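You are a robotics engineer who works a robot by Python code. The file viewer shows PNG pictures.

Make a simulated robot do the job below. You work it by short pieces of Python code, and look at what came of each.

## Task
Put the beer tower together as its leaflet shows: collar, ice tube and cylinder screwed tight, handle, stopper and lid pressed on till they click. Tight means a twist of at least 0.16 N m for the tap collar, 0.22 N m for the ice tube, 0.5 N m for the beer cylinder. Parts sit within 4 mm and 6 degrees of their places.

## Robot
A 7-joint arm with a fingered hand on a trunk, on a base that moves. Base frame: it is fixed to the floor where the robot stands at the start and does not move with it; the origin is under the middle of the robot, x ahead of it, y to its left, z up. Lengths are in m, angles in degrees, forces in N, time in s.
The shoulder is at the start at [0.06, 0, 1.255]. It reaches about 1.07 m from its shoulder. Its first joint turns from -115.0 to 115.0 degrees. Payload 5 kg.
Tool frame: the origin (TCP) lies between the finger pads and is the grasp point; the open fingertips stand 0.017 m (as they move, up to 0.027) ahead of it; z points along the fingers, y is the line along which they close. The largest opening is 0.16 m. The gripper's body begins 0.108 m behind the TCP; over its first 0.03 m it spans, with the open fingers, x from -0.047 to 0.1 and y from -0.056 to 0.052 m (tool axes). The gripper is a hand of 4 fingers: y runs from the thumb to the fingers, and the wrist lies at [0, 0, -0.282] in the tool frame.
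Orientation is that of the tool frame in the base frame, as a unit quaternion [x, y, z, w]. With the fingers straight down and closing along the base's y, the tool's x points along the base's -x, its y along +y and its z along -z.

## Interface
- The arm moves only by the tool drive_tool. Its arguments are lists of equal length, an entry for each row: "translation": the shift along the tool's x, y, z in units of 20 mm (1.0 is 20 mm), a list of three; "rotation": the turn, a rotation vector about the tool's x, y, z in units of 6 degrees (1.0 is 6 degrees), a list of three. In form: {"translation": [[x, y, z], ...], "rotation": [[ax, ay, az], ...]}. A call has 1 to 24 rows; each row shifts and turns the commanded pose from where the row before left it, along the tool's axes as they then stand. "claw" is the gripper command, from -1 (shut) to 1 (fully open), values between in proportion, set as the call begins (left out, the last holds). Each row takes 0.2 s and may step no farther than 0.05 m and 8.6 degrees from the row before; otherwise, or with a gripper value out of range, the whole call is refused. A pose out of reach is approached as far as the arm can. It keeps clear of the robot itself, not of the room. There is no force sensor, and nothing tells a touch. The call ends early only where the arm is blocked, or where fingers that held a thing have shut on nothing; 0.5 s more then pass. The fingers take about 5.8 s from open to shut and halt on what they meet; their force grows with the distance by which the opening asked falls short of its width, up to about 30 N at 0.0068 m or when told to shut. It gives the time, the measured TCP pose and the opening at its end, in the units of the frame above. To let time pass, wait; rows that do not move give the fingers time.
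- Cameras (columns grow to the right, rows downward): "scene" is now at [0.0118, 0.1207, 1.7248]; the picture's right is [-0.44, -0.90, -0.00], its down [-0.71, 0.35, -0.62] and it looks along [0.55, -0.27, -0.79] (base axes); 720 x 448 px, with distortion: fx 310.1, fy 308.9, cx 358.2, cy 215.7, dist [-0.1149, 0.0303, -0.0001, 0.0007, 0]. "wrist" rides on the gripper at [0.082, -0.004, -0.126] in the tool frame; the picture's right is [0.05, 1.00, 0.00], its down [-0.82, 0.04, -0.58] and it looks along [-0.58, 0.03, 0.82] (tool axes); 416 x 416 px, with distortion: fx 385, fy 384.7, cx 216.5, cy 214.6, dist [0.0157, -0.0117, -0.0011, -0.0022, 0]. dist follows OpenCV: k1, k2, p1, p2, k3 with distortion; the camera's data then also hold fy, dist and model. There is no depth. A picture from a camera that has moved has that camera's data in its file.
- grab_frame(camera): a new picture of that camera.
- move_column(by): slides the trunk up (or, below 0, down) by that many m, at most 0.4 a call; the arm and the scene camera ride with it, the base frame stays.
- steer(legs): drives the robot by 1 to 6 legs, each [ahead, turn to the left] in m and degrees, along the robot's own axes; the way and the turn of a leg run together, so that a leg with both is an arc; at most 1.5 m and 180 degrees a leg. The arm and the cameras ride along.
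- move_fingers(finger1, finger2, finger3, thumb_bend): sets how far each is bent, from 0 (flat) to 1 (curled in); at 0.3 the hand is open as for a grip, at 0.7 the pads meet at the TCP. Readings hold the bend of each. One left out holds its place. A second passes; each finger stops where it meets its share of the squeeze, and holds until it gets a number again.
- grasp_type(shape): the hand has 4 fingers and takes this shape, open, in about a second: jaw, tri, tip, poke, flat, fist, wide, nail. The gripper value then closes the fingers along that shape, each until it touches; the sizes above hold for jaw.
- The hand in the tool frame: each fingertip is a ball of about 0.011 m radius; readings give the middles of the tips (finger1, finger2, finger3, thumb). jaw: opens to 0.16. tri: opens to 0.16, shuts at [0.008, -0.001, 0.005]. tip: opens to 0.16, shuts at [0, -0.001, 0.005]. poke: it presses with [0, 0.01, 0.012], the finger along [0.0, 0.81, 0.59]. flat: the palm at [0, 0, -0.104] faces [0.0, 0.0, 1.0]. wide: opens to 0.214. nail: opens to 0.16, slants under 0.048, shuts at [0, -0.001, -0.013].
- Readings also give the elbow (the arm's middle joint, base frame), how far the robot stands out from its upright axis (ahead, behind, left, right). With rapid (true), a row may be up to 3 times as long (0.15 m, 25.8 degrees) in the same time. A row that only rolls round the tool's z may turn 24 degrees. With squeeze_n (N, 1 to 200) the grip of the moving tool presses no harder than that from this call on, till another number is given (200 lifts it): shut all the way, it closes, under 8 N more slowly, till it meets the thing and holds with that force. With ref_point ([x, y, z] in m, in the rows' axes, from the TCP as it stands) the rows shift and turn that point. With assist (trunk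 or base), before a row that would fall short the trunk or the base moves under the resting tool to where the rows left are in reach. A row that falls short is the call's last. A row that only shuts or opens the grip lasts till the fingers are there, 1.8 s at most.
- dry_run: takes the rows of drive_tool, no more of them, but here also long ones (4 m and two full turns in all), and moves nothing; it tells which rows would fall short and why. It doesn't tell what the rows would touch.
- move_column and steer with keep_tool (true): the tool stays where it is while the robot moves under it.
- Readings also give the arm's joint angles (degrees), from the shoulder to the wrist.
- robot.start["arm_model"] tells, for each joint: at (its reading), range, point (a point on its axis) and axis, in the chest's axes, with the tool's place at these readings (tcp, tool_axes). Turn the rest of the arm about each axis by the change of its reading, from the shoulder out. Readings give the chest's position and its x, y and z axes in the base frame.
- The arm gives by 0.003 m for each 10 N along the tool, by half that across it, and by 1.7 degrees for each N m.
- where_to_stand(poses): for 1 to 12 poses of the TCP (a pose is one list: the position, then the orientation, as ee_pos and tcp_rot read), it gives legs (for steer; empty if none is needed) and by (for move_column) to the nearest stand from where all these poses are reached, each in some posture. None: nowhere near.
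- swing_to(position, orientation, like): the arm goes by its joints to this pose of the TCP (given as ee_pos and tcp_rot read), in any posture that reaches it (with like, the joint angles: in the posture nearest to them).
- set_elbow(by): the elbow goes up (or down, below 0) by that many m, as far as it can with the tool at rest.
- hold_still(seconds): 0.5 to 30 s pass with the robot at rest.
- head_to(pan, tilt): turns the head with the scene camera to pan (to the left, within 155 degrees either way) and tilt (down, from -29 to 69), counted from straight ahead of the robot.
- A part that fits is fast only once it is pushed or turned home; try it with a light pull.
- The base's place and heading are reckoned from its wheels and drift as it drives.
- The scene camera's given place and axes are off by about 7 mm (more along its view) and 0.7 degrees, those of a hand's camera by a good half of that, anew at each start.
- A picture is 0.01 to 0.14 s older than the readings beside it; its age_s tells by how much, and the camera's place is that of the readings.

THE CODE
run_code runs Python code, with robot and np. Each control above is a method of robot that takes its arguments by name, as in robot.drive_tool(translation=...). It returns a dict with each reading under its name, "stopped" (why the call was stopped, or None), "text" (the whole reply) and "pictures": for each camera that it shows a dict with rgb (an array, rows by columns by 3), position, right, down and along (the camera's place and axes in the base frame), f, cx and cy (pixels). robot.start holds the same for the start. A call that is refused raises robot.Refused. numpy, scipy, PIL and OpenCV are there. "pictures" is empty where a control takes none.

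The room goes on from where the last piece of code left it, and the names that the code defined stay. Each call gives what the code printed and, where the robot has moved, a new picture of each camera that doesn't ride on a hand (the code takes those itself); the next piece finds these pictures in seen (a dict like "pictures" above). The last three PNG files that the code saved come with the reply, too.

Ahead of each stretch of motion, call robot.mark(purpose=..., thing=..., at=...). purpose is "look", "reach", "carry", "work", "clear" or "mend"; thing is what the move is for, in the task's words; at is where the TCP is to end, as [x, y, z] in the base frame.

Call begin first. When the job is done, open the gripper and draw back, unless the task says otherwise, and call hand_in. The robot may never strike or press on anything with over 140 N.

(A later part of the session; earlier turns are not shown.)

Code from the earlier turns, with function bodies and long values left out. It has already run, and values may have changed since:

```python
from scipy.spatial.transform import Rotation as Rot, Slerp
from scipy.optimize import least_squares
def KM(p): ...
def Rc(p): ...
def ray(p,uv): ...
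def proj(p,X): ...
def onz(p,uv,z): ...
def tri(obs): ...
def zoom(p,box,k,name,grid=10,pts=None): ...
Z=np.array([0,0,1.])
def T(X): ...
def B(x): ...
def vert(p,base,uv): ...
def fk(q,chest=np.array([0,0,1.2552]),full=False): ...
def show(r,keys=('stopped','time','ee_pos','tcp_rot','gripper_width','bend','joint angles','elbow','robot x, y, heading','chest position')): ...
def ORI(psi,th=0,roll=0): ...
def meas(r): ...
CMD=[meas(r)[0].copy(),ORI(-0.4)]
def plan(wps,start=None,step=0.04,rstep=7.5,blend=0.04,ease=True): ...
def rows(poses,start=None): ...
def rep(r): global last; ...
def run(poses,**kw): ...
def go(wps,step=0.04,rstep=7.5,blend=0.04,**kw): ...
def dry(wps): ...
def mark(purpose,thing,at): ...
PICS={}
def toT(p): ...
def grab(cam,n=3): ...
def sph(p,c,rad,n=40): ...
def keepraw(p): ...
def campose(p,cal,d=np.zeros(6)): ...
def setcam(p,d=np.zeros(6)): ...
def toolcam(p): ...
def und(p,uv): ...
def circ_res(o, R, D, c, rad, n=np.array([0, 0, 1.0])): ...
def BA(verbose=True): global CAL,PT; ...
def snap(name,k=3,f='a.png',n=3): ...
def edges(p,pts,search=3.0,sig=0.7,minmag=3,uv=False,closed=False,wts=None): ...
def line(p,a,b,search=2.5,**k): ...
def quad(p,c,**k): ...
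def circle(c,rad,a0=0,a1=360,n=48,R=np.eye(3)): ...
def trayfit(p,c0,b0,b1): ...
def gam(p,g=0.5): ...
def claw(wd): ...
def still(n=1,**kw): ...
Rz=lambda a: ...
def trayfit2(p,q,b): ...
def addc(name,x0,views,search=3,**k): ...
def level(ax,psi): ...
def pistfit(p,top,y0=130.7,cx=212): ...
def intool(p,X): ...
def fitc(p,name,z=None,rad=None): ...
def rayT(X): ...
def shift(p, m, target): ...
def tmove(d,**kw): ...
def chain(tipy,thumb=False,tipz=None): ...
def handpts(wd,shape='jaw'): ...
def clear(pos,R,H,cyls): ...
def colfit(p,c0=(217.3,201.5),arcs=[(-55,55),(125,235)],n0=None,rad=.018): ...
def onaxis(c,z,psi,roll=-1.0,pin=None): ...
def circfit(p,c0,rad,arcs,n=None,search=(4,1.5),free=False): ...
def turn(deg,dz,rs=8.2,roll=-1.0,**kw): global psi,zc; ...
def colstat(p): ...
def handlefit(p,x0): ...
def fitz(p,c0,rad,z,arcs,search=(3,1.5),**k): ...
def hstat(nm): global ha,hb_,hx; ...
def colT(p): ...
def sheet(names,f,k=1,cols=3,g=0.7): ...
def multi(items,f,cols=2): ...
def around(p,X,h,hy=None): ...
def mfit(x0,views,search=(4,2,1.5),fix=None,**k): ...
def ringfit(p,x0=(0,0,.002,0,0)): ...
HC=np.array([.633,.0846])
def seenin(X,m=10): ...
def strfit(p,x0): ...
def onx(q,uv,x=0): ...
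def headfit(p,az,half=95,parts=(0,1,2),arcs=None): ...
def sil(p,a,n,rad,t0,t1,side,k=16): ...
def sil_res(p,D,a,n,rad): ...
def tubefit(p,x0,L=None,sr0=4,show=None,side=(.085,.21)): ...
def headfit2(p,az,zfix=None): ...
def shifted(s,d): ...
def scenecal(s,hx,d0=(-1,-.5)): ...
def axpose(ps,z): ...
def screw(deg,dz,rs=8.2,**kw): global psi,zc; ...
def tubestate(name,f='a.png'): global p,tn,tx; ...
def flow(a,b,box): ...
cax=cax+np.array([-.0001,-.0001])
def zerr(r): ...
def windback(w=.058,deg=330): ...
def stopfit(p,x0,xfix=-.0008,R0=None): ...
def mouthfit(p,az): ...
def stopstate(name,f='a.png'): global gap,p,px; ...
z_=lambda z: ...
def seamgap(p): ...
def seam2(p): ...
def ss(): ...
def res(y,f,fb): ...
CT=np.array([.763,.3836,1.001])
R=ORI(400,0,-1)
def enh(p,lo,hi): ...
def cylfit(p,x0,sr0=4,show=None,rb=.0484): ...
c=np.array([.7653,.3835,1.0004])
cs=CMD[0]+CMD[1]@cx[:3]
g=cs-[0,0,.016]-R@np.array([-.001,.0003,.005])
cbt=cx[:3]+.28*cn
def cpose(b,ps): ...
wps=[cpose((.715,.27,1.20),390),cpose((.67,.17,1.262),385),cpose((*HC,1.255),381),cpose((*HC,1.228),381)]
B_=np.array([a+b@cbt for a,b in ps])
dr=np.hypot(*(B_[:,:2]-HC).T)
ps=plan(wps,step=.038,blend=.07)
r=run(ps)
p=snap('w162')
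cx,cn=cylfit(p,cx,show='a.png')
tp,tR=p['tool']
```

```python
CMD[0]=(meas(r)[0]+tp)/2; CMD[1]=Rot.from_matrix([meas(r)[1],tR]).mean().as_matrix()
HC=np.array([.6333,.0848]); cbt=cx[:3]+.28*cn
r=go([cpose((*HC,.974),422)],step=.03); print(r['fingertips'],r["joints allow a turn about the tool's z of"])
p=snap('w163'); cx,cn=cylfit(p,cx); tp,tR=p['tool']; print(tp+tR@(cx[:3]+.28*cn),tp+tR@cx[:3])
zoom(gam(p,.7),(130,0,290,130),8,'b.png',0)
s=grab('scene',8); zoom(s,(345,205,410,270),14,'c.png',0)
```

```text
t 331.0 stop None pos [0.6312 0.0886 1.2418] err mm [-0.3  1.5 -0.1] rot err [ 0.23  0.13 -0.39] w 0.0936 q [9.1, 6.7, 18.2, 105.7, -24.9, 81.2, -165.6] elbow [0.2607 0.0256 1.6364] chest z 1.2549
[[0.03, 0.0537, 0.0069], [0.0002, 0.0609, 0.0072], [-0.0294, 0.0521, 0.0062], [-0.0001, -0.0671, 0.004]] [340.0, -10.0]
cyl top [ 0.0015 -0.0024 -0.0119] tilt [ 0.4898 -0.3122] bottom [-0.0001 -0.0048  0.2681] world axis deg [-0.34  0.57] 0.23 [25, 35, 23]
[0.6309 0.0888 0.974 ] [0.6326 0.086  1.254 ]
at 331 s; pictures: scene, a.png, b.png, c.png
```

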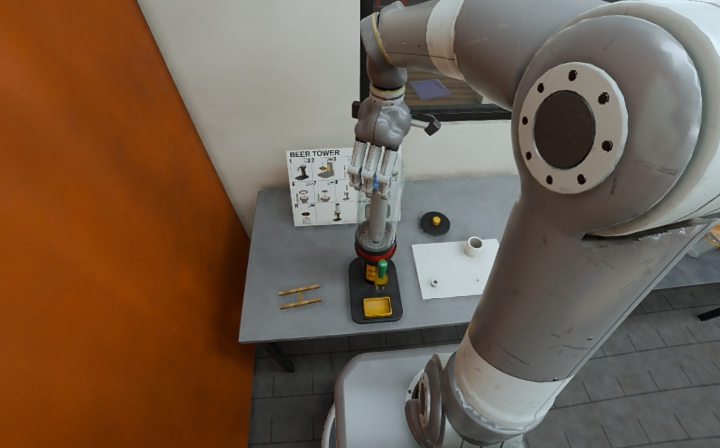

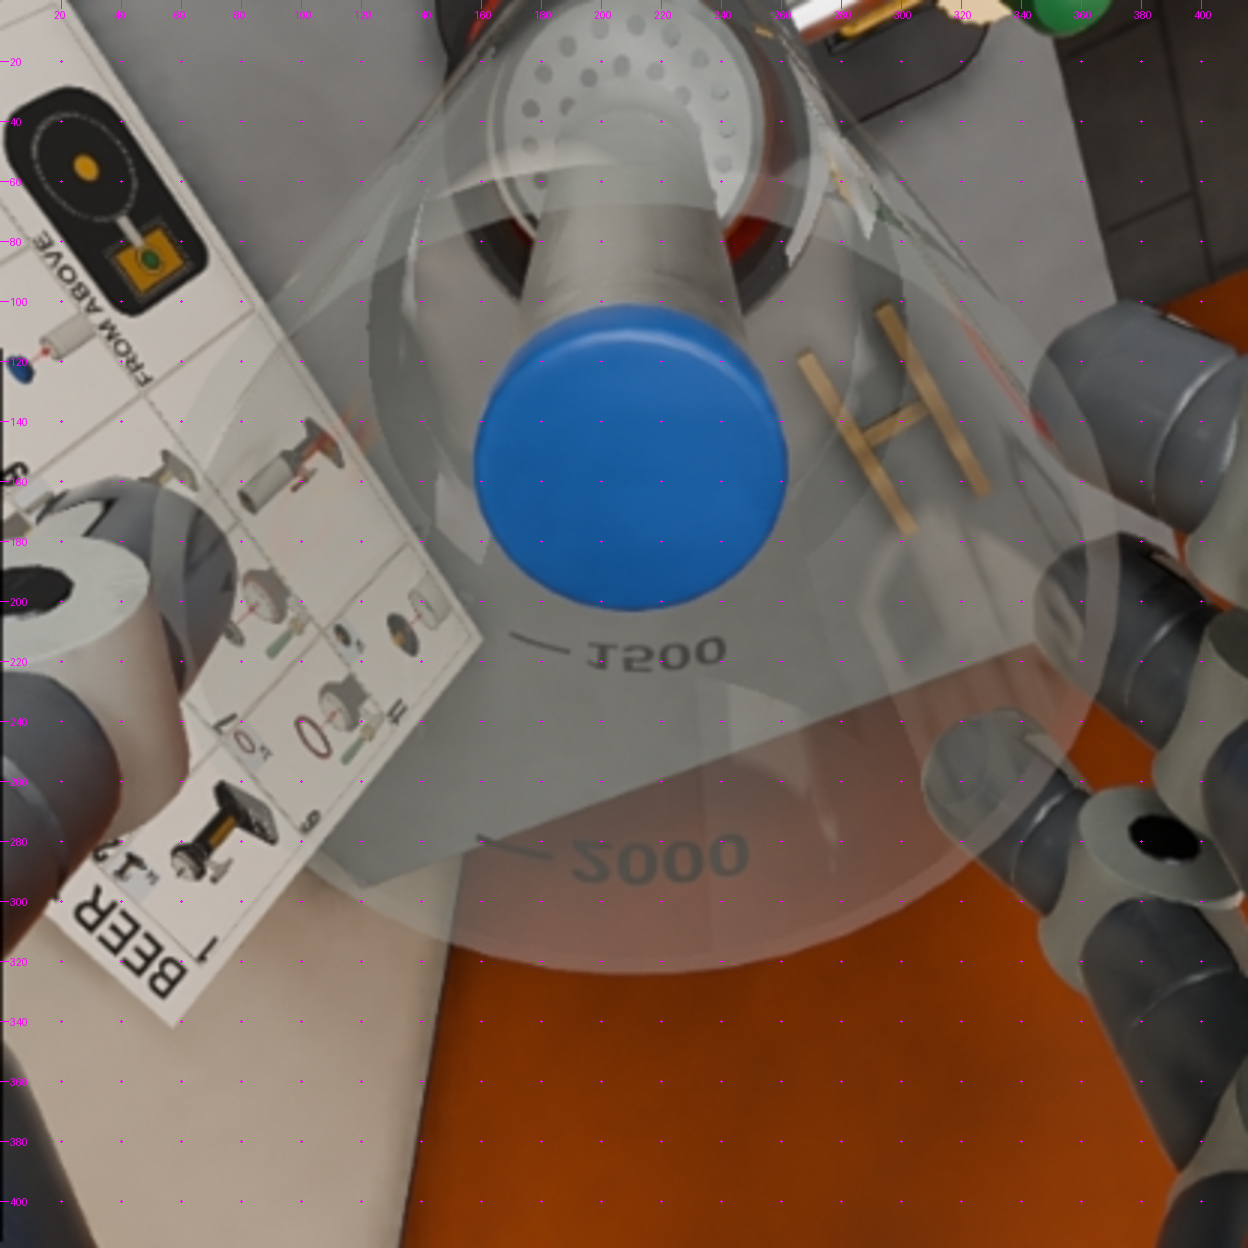

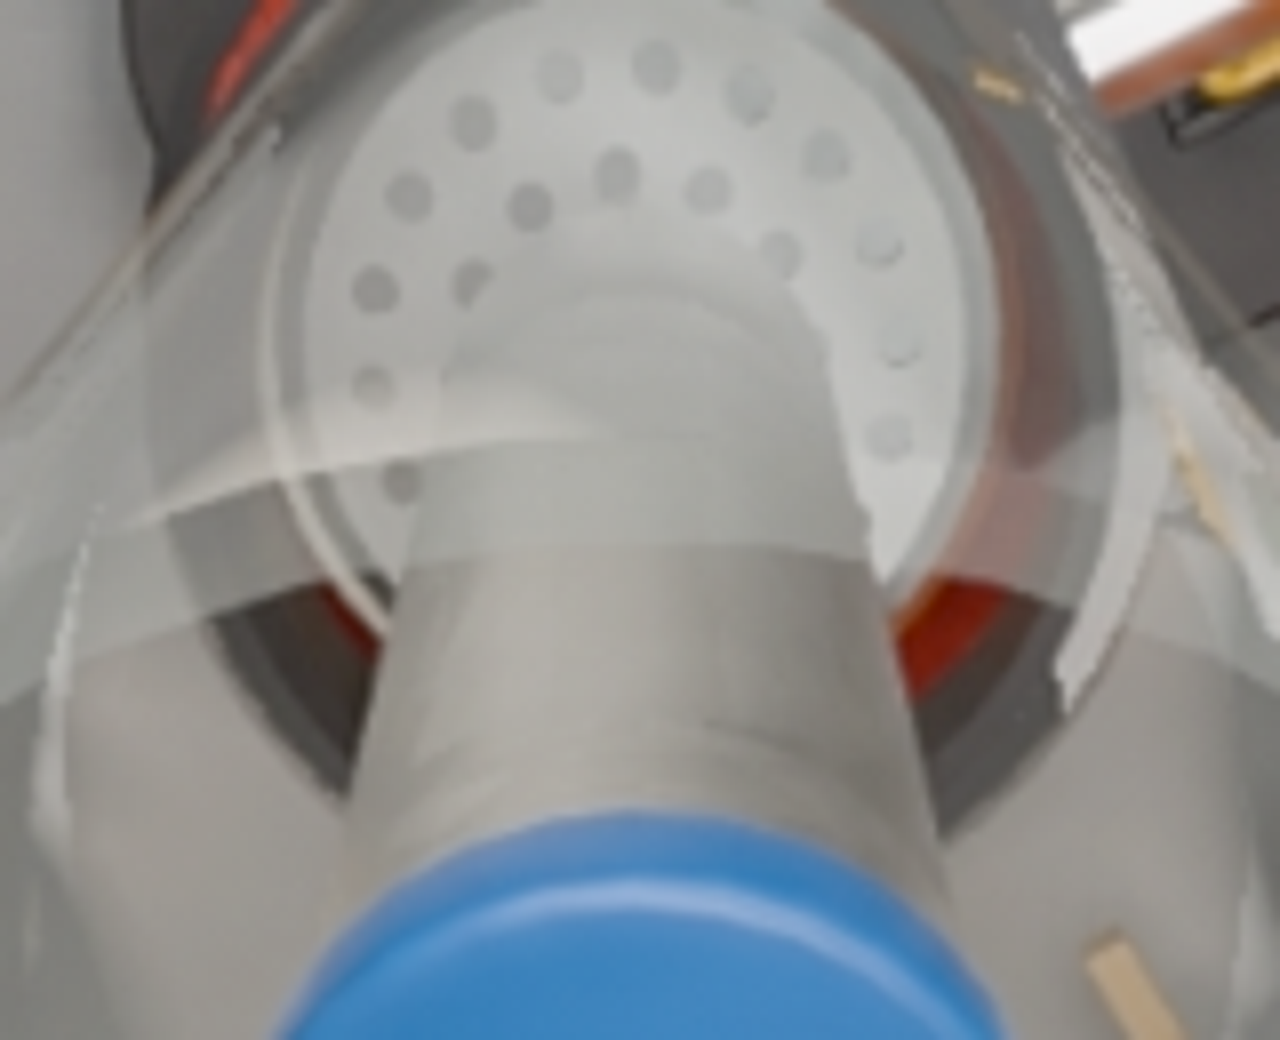

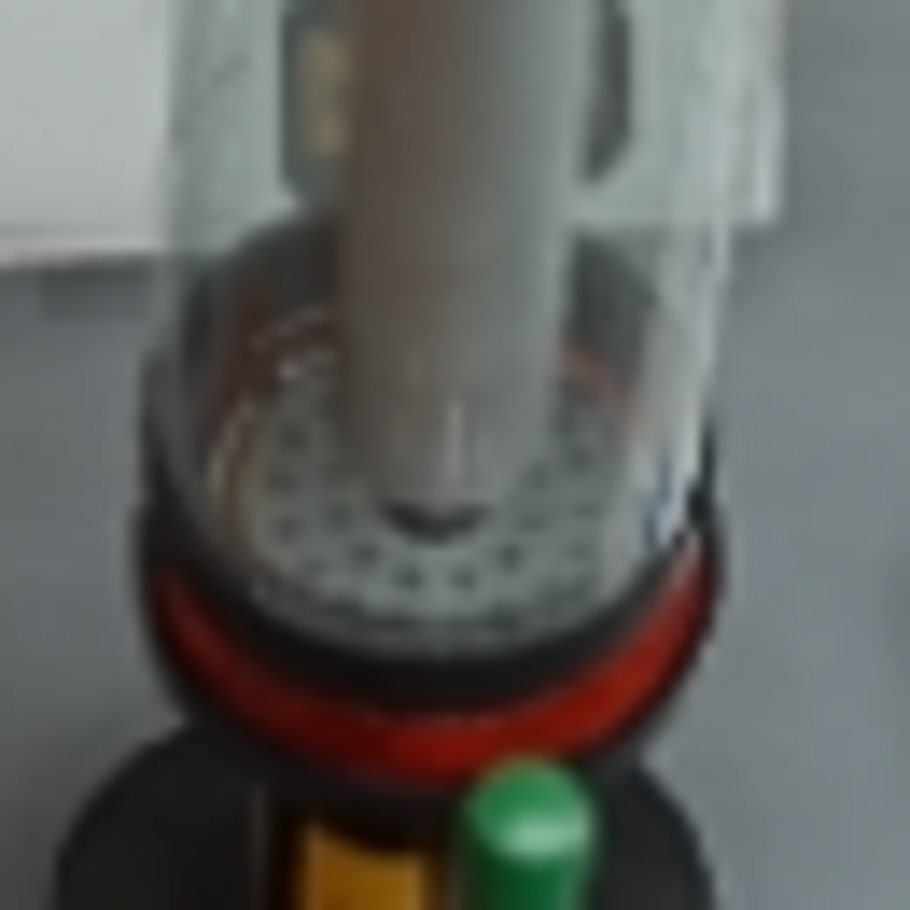

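```python
def cylfit2(p,x0,RB=(.0484,.057),free=False,sr0=2.5):
    q=toolcam(p); x=np.r_[x0[:5],RB]; fr=lambda x: Rot.from_rotvec([x[3],x[4],0]).as_matrix()
    for sr in(sr0,1.5,1.25):
        Rr=fr(x); n=Rr[:,2]; E=[]
        for k,L,arcs in((0,0,[(-75,55),(125,255)]),(1,0,[(-180,180)]),(2,.28,[(119,136),(226,238)]),(3,.26,[(122,145),(218,245)])):
            rad=[.0555,.052,x[5],x[6]][k]
            e=np.vstack([edges(q,circle(x[:3]+L*n,rad,a,b,max(4,int((b-a)/(2 if L else 10))),Rr),sr,minmag=1.2) for a,b in arcs]); E.append((k,L,und(q,e)))
        so=least_squares(lambda y:np.concatenate([circ_res(q['position'],Rc(q),D,y[:3]+L*fr(y)[:,2],[.0555,.052,y[5],y[6]][k],fr(y)[:,2]) for k,L,D in E]+[(y[:5]-x0[:5])*1e6 if free else (y[5:]-RB)*1e6]),x,x_scale=1e-3,loss='cauchy',f_scale=.5); x=so.x
    n=fr(x)[:,2]; print('cyl top',x[:3],'tilt',np.degrees(x[3:5]),'bottom',x[:3]+.28*n,x[5:],np.median(np.abs(so.fun)).round(2),[len(e[2]) for e in E]); return x,n
x_,_=cylfit(PICS['w162'],[.0012,-.0025,-.0121,.0113,-.0037]); RB=cylfit2(PICS['w162'],x_,free=True)[0][5:]
cx,cn=cylfit2(p,cx,RB)
def towerfit(p,az):
    x=np.r_[HC,.962]; st=circfit(p,[*HC,1.207],.0236,[(az+85,az+275)],search=(4,1.5)); z=.9612
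    st=fitz(p,st,.0236,1.2069,[(az+85,az+275)])
    x=x[:2].copy()
    for sr in(2,1.5,1.25):
        E=[(rad,dz,und(p,np.vstack([edges(p,circle([*x,z+dz],rad,az+a,az+b,int((b-a)/4)),sr,minmag=2) for a,b in ar]))) for rad,dz,ar in((.04,.0015,[(-125,-30),(30,125)]),(.044,0,[(-125,-60),(60,125)]))]
        so=least_squares(lambda y:np.concatenate([circ_res(p['position'],Rc(p),D,np.array([*y,z+dz]),rad) for rad,dz,D in E]),x,x_scale=1e-3,loss='cauchy',f_scale=.5); x=so.x
    print('head',x,np.median(np.abs(so.fun)).round(2),len(so.fun),'stopper',st); return np.array([*x,z]),st
hx,st=towerfit(p,242); bw=tp+tR@(cx[:3]+.28*cn); tw=tp+tR@cx[:3]; print('bottom',bw-hx,'top',tw-st)
zoom(gam(p,.7),(130,0,290,130),8,'b.png',0,np.vstack([circle(hx,.044,n=24),circle(hx,.04,n=24),circle(bw,RB[0],n=48),circle(bw+[0,0,.02],RB[1],n=48)]))
q=shifted(s,(-1.1,-1.06)); zoom(q,(345,205,410,270),14,'c.png',0,np.vstack([circle([*hx[:2],.95],.057,90,270,n=12),circle([*hx[:2],.946],.062,80,280,n=12),circle(bw,.057,80,280,n=12),circle(bw+[0,0,.02],.057,n=24)]))
```

```text
cyl top [ 0.0012 -0.0025 -0.0121] tilt [ 0.6485 -0.2116] bottom [ 0.0002 -0.0057  0.2679] world axis deg [-0.09 -0.09] 0.13 [25, 34, 28]
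cyl top [ 0.0012 -0.0025 -0.0121] tilt [ 0.6485 -0.2116] bottom [ 0.0002 -0.0057  0.2679] [0.0482 0.0575] 0.11 [25, 35, 14, 24]
cyl top [ 0.0015 -0.0024 -0.0119] tilt [ 0.4404 -0.2694] bottom [ 0.0002 -0.0046  0.2681] [0.0482 0.0575] 0.14 [25, 34, 13, 24]
circ [0.6331 0.0856 1.2071] n 31 med 0.07
fitz [0.6331 0.0857 0.0236] 31 0.07
head [0.6327 0.0863] 0.16 78 stopper [0.6331 0.0857 1.2069]
bottom [-0.0021  0.0024  0.0128] top [-0.0005  0.0004  0.0471]
at 331 s; pictures: b.png, c.png
```

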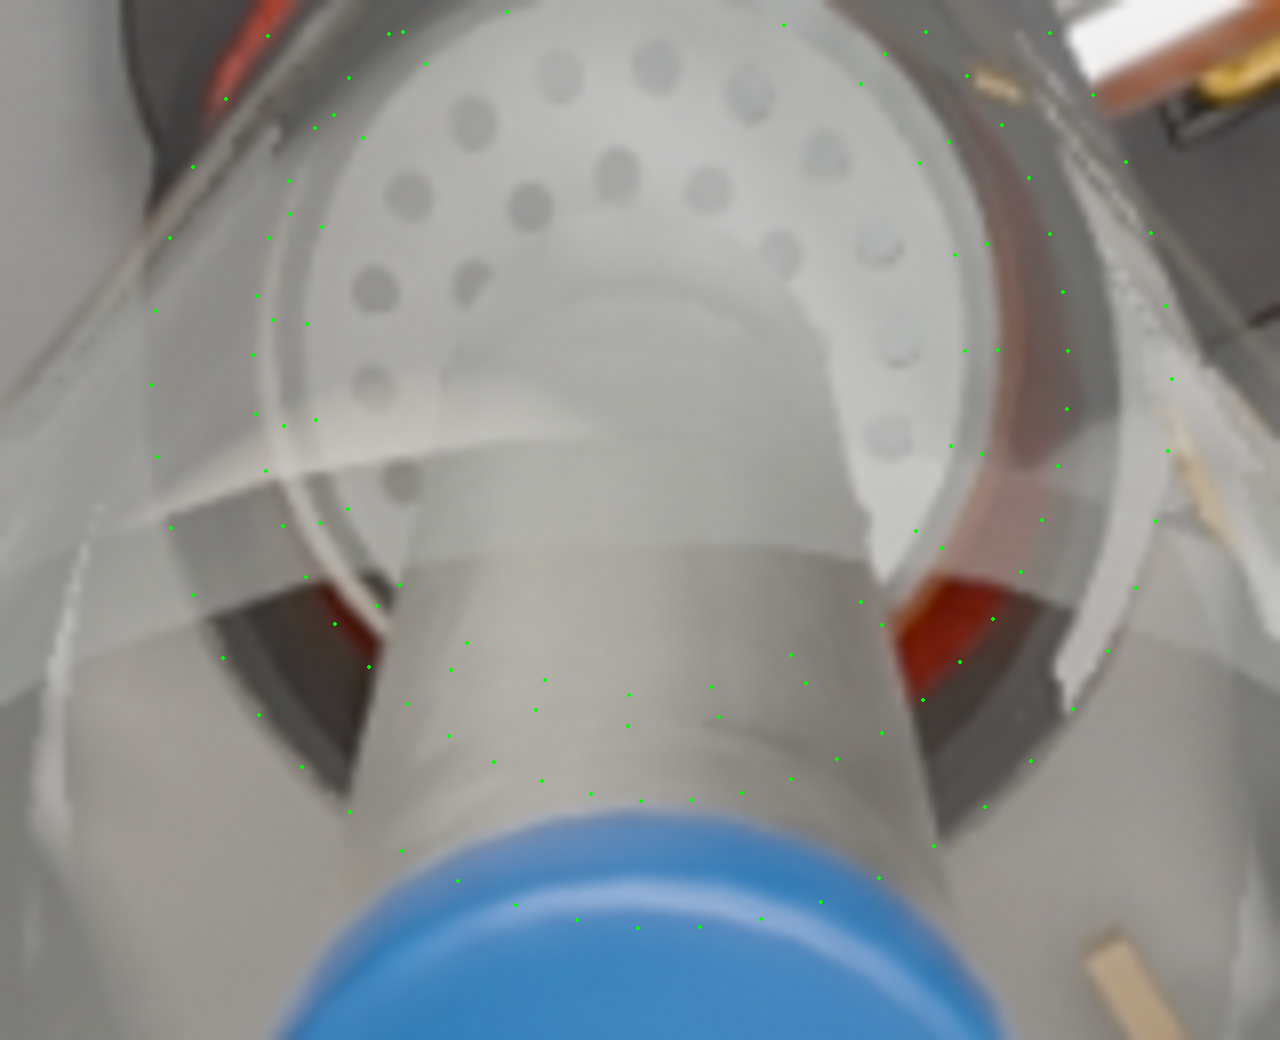

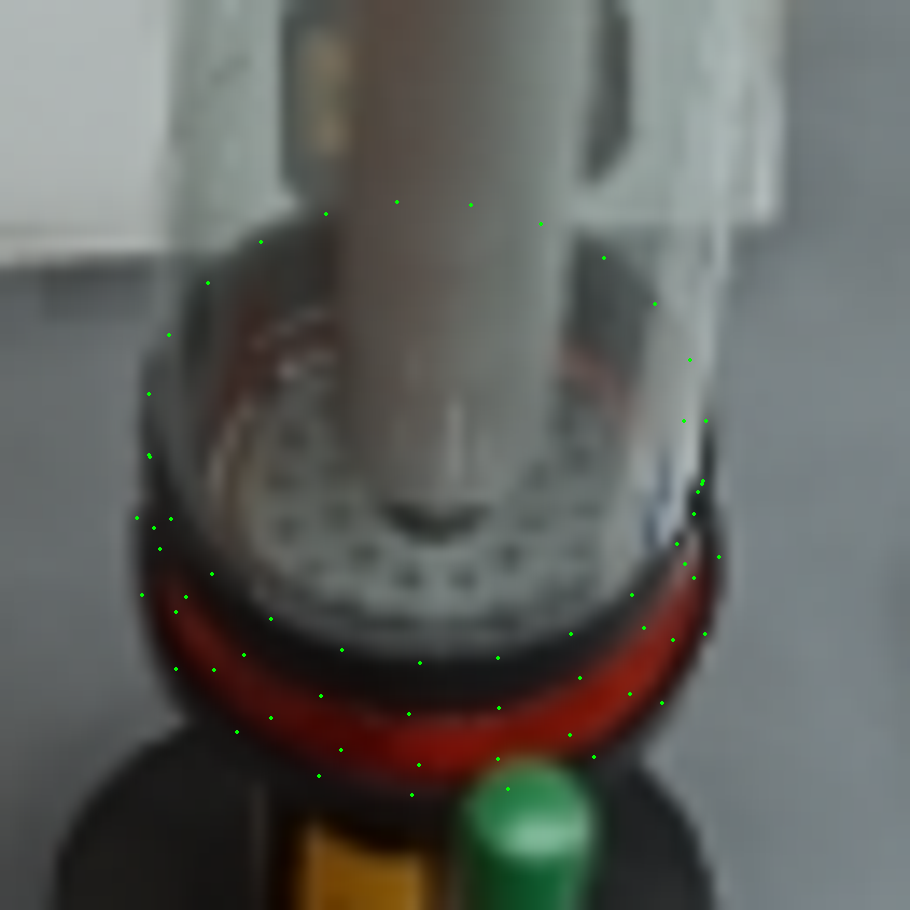

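```python
def resync(p,hx,st):
    global cax
    ax=(st-hx)/np.linalg.norm(st-hx); Q=Rot.align_vectors([Z],[ax])[0].as_matrix(); tp,tR=p['tool']
    CMD[0]=st+Q@(tp-st); CMD[1]=Q@tR; cax=st[:2].copy()
resync(p,hx,st)
AX=[cx[:3].copy(),cn.copy()]; psi=422.; zc=(CMD[0]+CMD[1]@AX[0])[2]; print(zc)
NP=[164]
def cs_(f='a.png'):
    global p,cx,cn,hx,st
    p=snap('w%d'%NP[0],f=f); NP[0]+=1; cx,cn=cylfit2(p,cx,RB,sr0=3); hx,st=towerfit(p,psi+180); tp,tR=p['tool']
    s3=circfit(p,st,.0236,[(psi+265,psi+455)],search=(2,1.5))
    print('  -> w%d'%(NP[0]-1),'bottom',(tp+tR@(cx[:3]+.28*cn)-hx).round(4),'top-stopper',(tp+tR@cx[:3]-s3).round(4),'pic err',((tp-CMD[0])*1e3).round(1),np.degrees(Rot.from_matrix(tR@CMD[1].T).as_rotvec()).round(2))
z1=zc-.019
r=go([axpose(psi,zc-.008),axpose(psi,z1)],step=.004,blend=.001); zc=z1
cs_()
```

```text
1.2539996931098598
t 332.2 stop None pos [0.6315 0.0882 1.2258] err mm [-0.1  0.1  2.7] rot err [-0.12 -0.19  0.34] w 0.0937 q [8.8, 7.4, 18.3, 107.4, -24.6, 77.9, -164.2] elbow [0.2631 0.0244 1.6347] chest z 1.255
cyl top [ 0.0015 -0.0025 -0.0119] tilt [ 0.2222 -0.3309] bottom [-0.0001 -0.0036  0.2681] [0.0482 0.0575] 0.17 [25, 36, 14, 22]
circ [0.6327 0.085  1.2065] n 31 med 0.15
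fitz [0.6326 0.0848 0.0235] 31 0.15
head [0.6324 0.0849] 0.11 72 stopper [0.6326 0.0848 1.2069]
circ [0.6327 0.085  1.2065] n 31 med 0.15
  -> w164 bottom [-0.0002  0.0004 -0.0034] top-stopper [0.0002 0.0003 0.0314] pic err [-0.2 -0.3  2.8] [-0.17  0.    0.38]
at 332 s; pictures: scene, a.png
```

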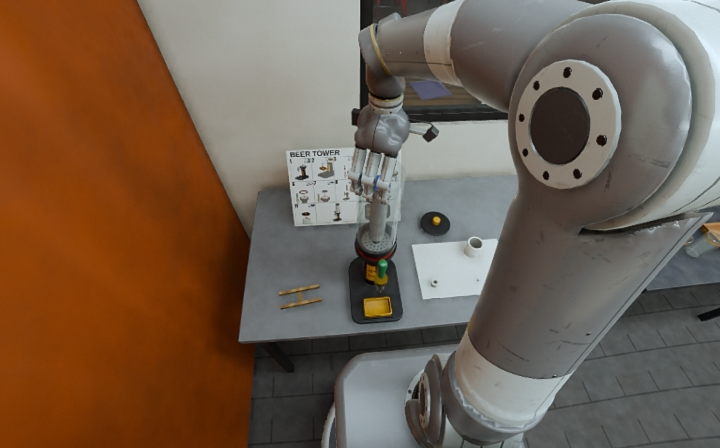

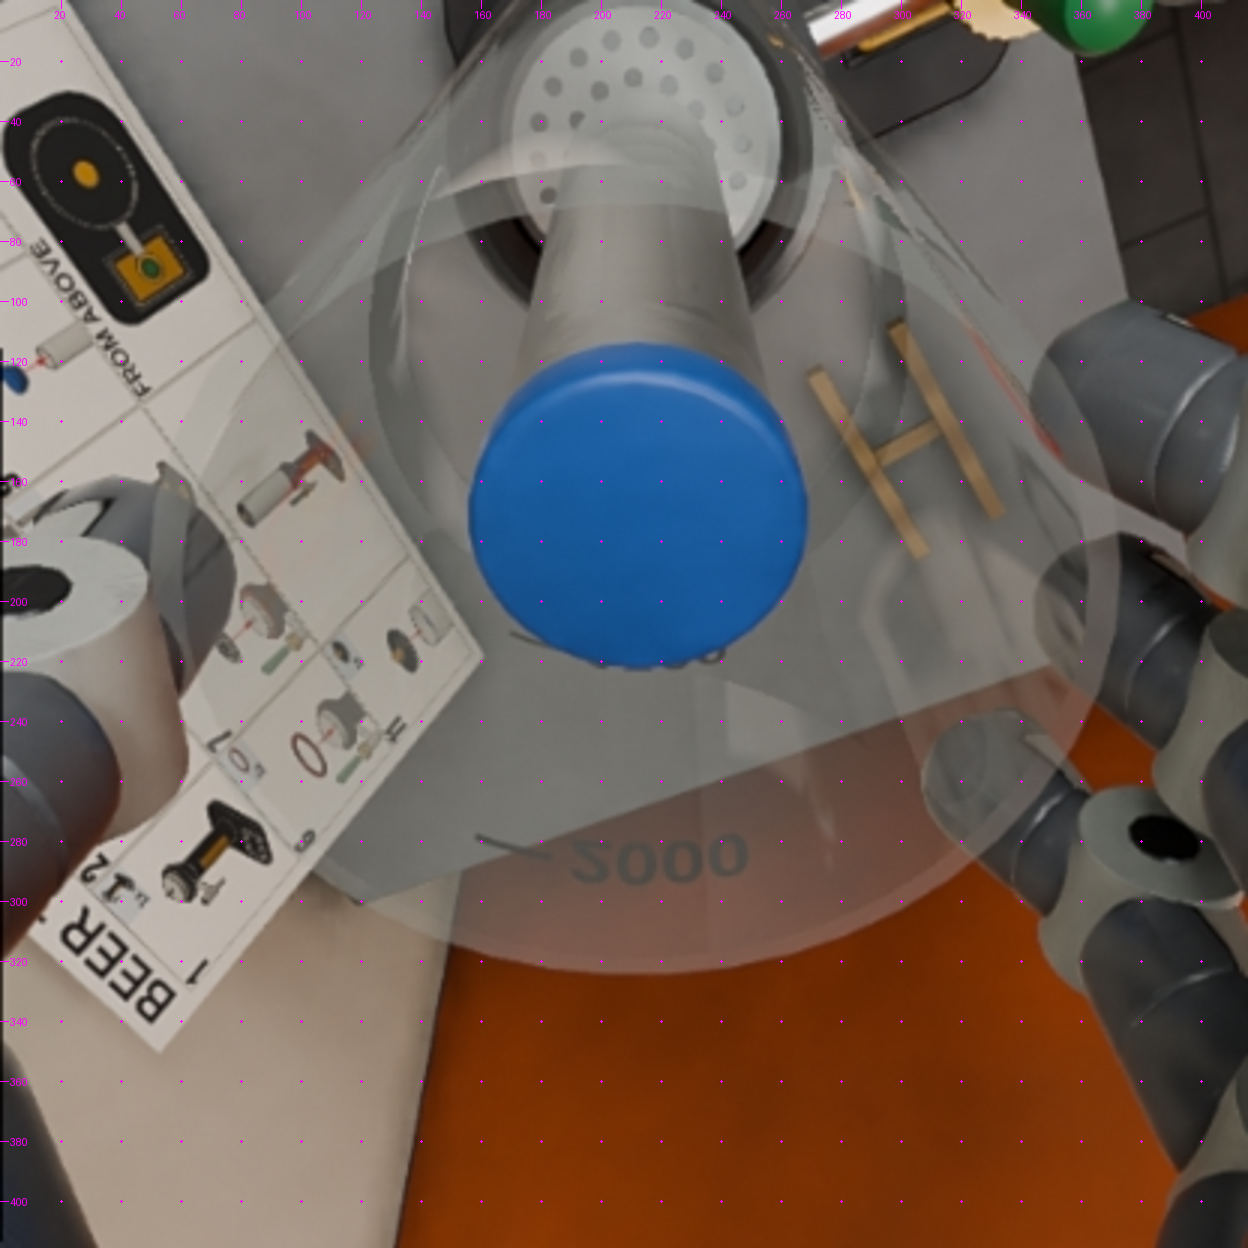

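```python
AX=[cx[:3].copy(),cn.copy()]
mark('work','beer cylinder',axpose(psi-330,zc-.003)[0])
r=screw(120,-.0007); cs_()
```

```text
t 335.6 stop None pos [0.6369 0.0849 1.2245] err mm [ 0.9 -0.9  2.1] rot err [ 0.04 -0.12  0.22] w 0.0936 q [1.2, 7.4, 9.3, 107.3, -22.5, 77.0, -46.0] elbow [0.2623 0.0288 1.6338] chest z 1.2557
psi 302.0 zc 1.2343 [0.0537, 0.0609, 0.0511, -0.0671] [220.0, -130.0]
cyl top [ 0.0015 -0.0022 -0.0118] tilt [ 0.4622 -0.4705] bottom [-0.0008 -0.0044  0.2681] [0.0482 0.0575] 0.18 [21, 34, 13, 24]
circ [0.6332 0.0844 1.207 ] n 31 med 0.12
fitz [0.6332 0.0843 0.0236] 31 0.12
head [0.6341 0.0838] 0.07 78 stopper [0.6332 0.0843 1.2069]
circ [0.6332 0.0844 1.207 ] n 31 med 0.12
  -> w165 bottom [-0.0002 -0.0006 -0.0048] top-stopper [ 0.0005 -0.0005  0.0294] pic err [ 0.4 -2.   2.2] [ 0.11 -0.18  0.39]
at 336 s; pictures: scene, a.png
```

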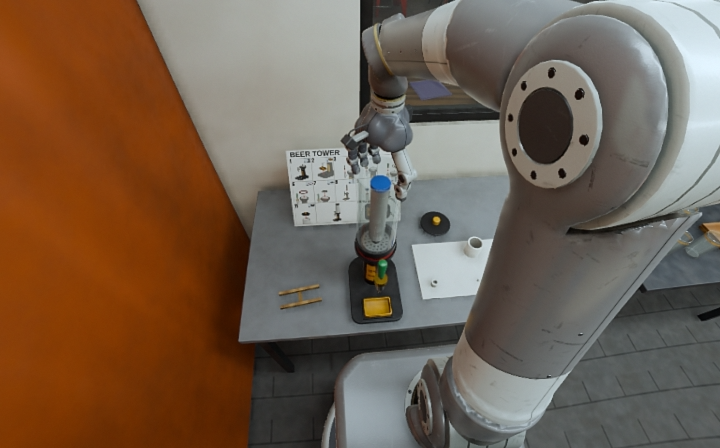

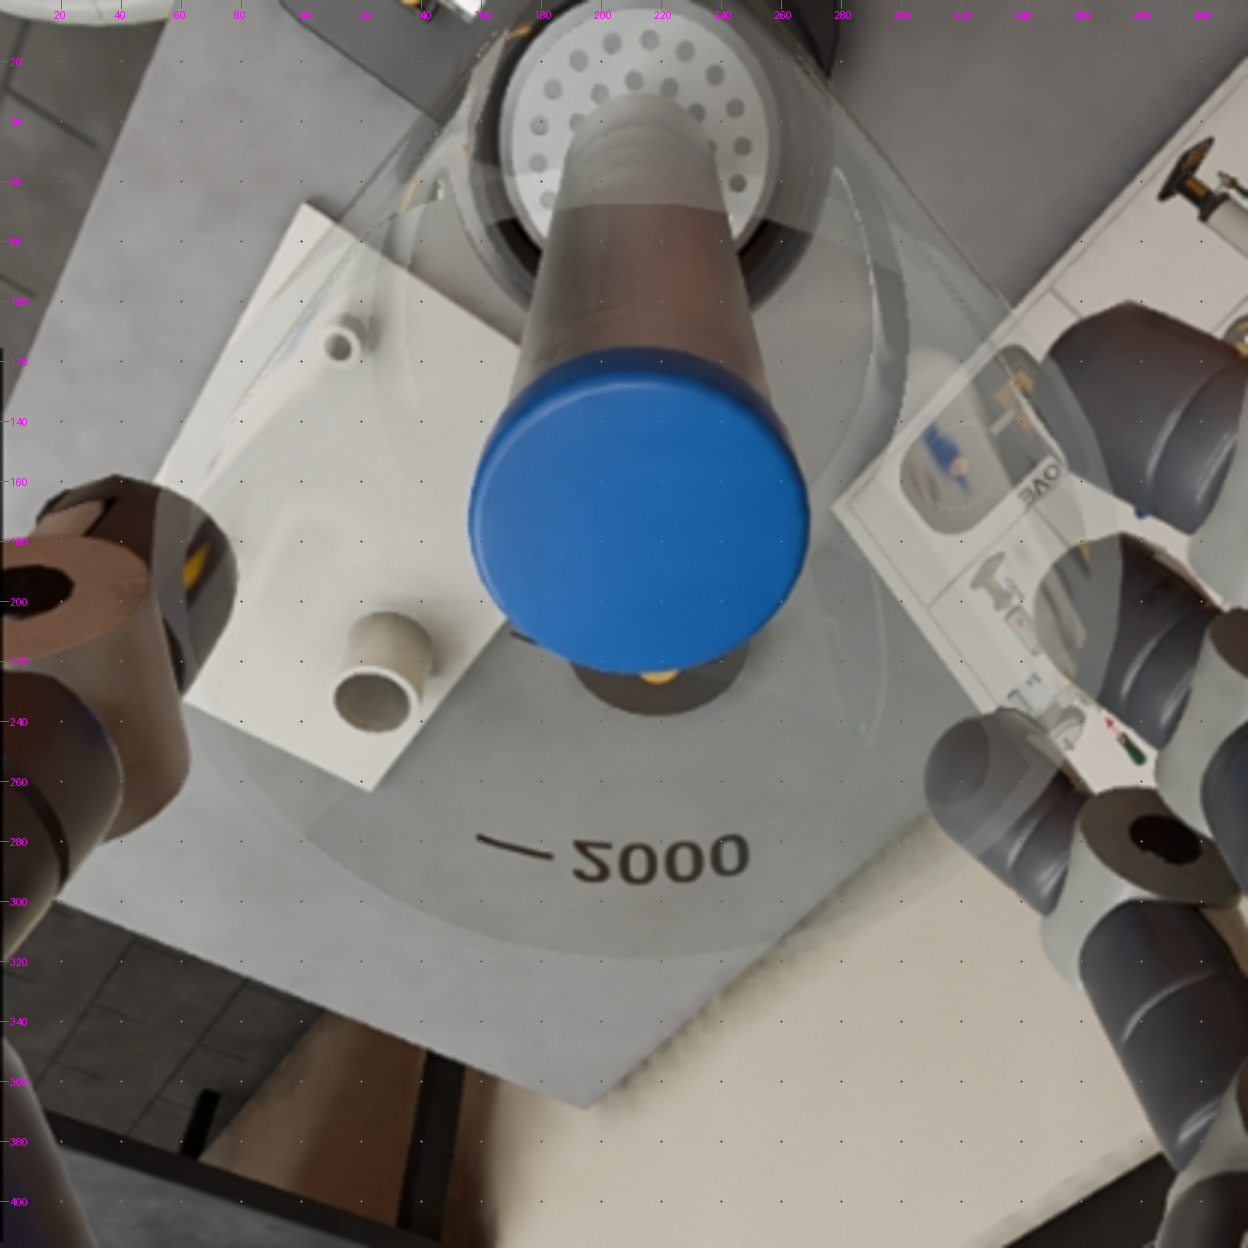

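```python
r=screw(220,-.0023,rs=9.2,rapid=True); cs_()
```

```text
t 341.0 stop None pos [0.6322 0.0875 1.2215] err mm [1.4 0.  1.4] rot err [-0.23 -0.02 -0.03] w 0.0935 q [-18.9, 7.1, -11.4, 108.0, -20.8, 77.1, 173.1] elbow [0.262  0.0458 1.6346] chest z 1.2545
psi 82.0 zc 1.232 [0.053, 0.0609, 0.0515, -0.0686] [0.0, -350.0]
cyl top [ 0.0017 -0.0027 -0.0122] tilt [ 0.2168 -0.3898] bottom [-0.0002 -0.0037  0.2678] [0.0482 0.0575] 0.13 [24, 35, 10, 23]
circ [0.6332 0.0845 1.2071] n 31 med 0.07
fitz [0.6332 0.0846 0.0236] 31 0.07
head [0.6336 0.0845] 0.13 78 stopper [0.6332 0.0846 1.2069]
circ [0.6332 0.0845 1.2071] n 31 med 0.07
  -> w166 bottom [ 0.0001 -0.001  -0.0065] top-stopper [-0.0001  0.0006  0.0275] pic err [-0.  -0.4  2.3] [-0.38 -0.11  0.02]
at 341 s; pictures: scene, a.png
```

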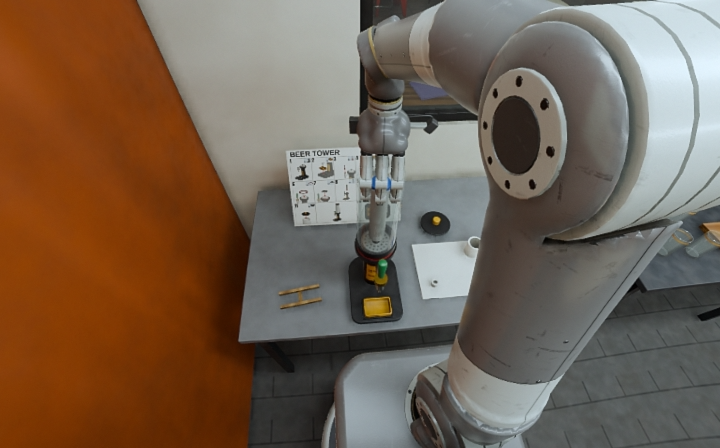

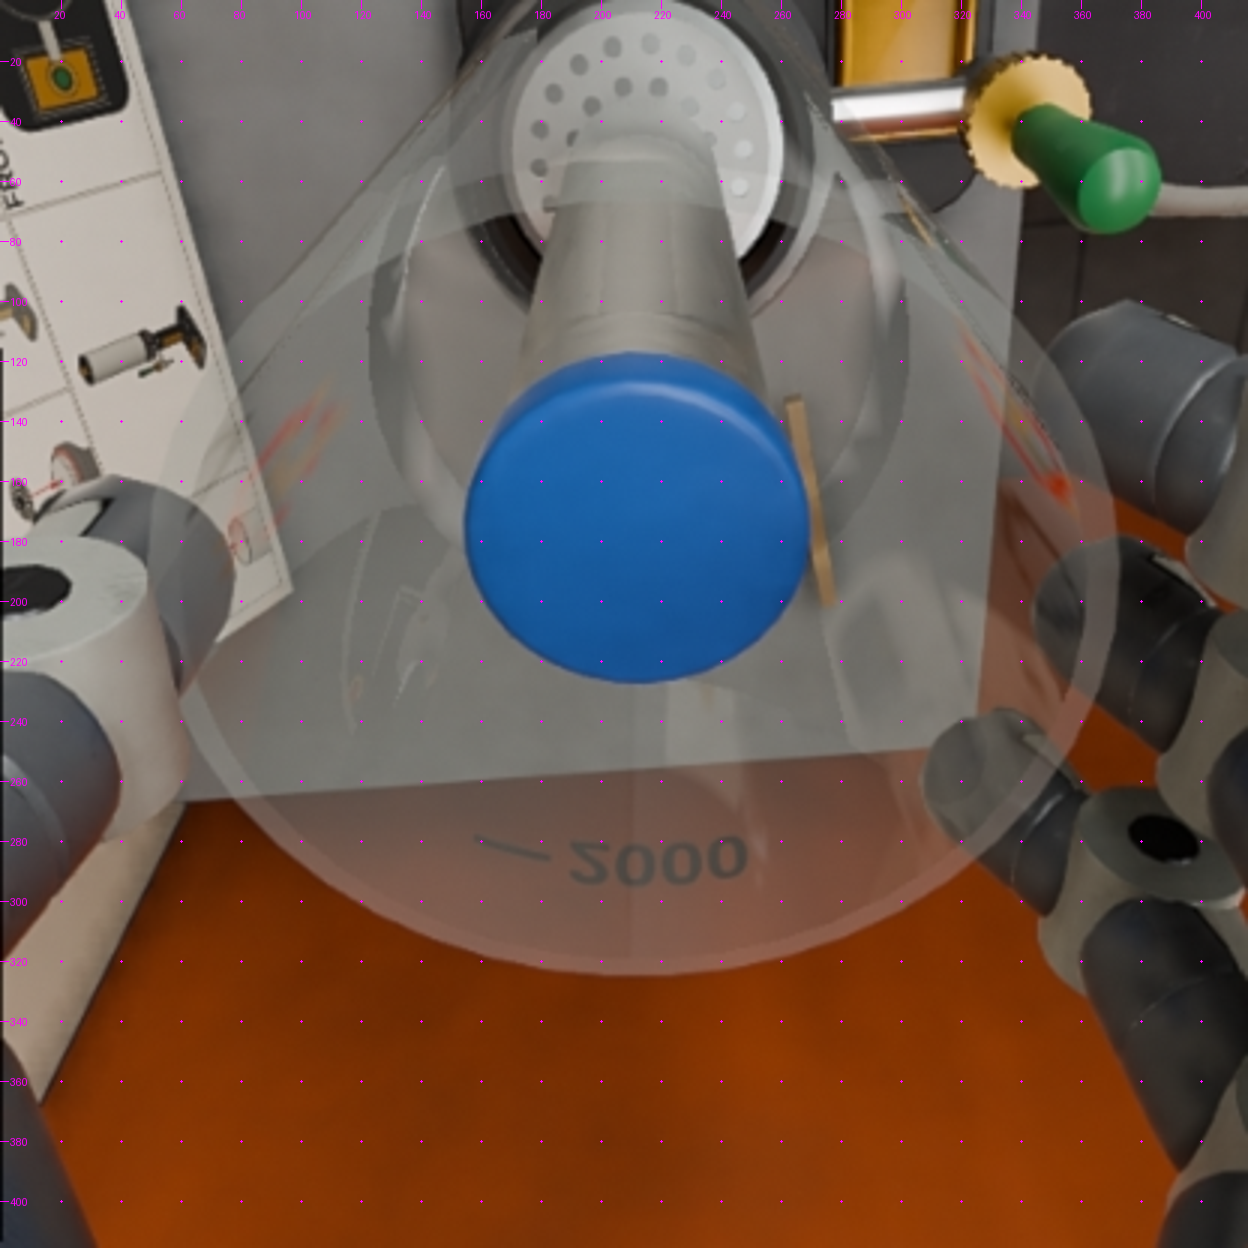

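```python
r=still(1,claw=claw(.128)); print(r['fingertips'])
assert min(f[1] for f in r['fingertips'][:3])>.07
zc+=.0012
n1=Rot.from_rotvec(np.radians([.5,-.2,0])).as_matrix()[:,2]; AX=[np.array([.0003,-.0015,-.012]),n1]
r=screw(-344,0,rs=22,rapid=True)
r=still(1,claw=claw(.07),squeeze_n=18); print(r['fingertips'])
cx[:3]=AX[0]; cs_('b.png'); z0err=zerr(r)
for dg in(190,65,48,41):
    r=screw(dg,-.004*dg/360)
    if zerr(r)>.7 or r['stopped']: break
cs_()
```

```text
t 342.5 stop None pos [0.6292 0.0867 1.221 ] err mm [-1.6 -0.7  0.9] rot err [-0.23 -0.02  0.13] w 0.128 q [-18.8, 7.1, -11.4, 108.2, -20.7, 76.9, 173.0] elbow [0.262  0.0458 1.6346] chest z 1.2545
[[0.0298, 0.0743, 0.0057], [0.0001, 0.0752, 0.0053], [-0.0296, 0.0741, 0.0059], [-0.0002, -0.0769, 0.0037]]
t 346.2 stop None pos [0.6306 0.087  1.2224] err mm [-1.1  0.4  1.2] rot err [-0.1  -0.13  0.22] w 0.128 q [2.8, 7.2, 11.5, 107.9, -23.3, 77.2, -169.1] elbow [0.2632 0.0299 1.6333] chest z 1.2545
psi 426.0 zc 1.2332 [0.0743, 0.0752, 0.0741, -0.0769] [340.0, 0.0]
t 347.7 stop None pos [0.63   0.0871 1.222 ] err mm [-1.7  0.5  0.8] rot err [0.06 0.03 0.33] w 0.093 q [2.8, 7.4, 11.5, 107.8, -23.3, 77.4, -169.3] elbow [0.2641 0.0294 1.6334] chest z 1.2545
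[[0.0291, 0.0527, 0.0056], [-0.0003, 0.0601, 0.0061], [-0.03, 0.053, 0.0066], [0.0003, -0.0681, 0.0039]]
cyl top [-0.0003 -0.0025 -0.0129] tilt [ 0.4904 -0.3459] bottom [-0.002  -0.0049  0.2671] [0.0482 0.0575] 0.11 [25, 35, 14, 23]
circ [0.6331 0.086  1.2081] n 31 med 0.07
fitz [0.6334 0.0867 0.0238] 31 0.08
head [0.6331 0.0865] 0.16 74 stopper [0.6334 0.0867 1.2069]
circ [0.6331 0.086  1.2081] n 31 med 0.08
  -> w167 bottom [-0.0003  0.001  -0.0057] top-stopper [0.0002 0.0004 0.0274] pic err [-1.   0.6  1.5] [0.09 0.16 0.25]
t 352.9 stop None pos [0.6347 0.0822 1.2186] err mm [ 0.4 -2.3 -0.5] rot err [-0.17 -0.02 -0.26] w 0.0927 q [-8.6, 7.0, -0.9, 108.4, -21.6, 75.5, 20.6] elbow [0.2641 0.0385 1.6358] chest z 1.2545
psi 236.0 zc 1.2311 [0.0527, 0.0601, 0.0533, -0.067] [150.0, -190.0]
t 354.8 stop None pos [0.6331 0.0819 1.218 ] err mm [ 0.5 -2.2 -0.4] rot err [-0.24 -0.22  0.03] w 0.0926 q [-12.4, 6.9, -4.9, 108.6, -21.5, 75.7, 85.1] elbow [0.2641 0.0401 1.6343] chest z 1.2545
psi 171.0 zc 1.2304 [0.0527, 0.0601, 0.052, -0.067] [90.0, -260.0]
t 356.3 stop None pos [0.6305 0.0833 1.2175] err mm [-1.1 -1.8 -0.3] rot err [-0.13  0.21 -0.14] w 0.0926 q [-15.3, 7.4, -8.0, 108.3, -21.0, 76.7, 132.2] elbow [0.2663 0.0439 1.6355] chest z 1.2545
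psi 123.0 zc 1.2298 [0.0521, 0.0601, 0.052, -0.0682] [40.0, -300.0]
t 357.6 stop None pos [0.6302 0.0859 1.2176] err mm [-1.3 -0.3  0.2] rot err [0.01 0.28 0.13] w 0.0926 q [-17.8, 7.6, -10.8, 108.1, -20.2, 76.9, 172.3] elbow [0.2644 0.0475 1.6319] chest z 1.2545
psi 82.0 zc 1.2294 [0.0521, 0.0601, 0.052, -0.0682] [0.0, -350.0]
cyl top [-0.0001 -0.0026 -0.0134] tilt [0.7665 0.0217] bottom [-0.     -0.0064  0.2666] [0.0482 0.0575] 0.14 [25, 36, 14, 23]
circ [0.6325 0.084  1.2068] n 31 med 0.07
fitz [0.6325 0.0839 0.0236] 31 0.07
head [0.6324 0.0839] 0.12 78 stopper [0.6325 0.0839 1.2069]
circ [0.6325 0.0839 1.2068] n 31 med 0.07
  -> w168 bottom [-0.0001 -0.0012 -0.0105] top-stopper [0.     0.0004 0.0239] pic err [-1.9 -1.6 -0.1] [-0.08  0.26  0.25]
at 358 s; pictures: scene, b.png, a.png
```

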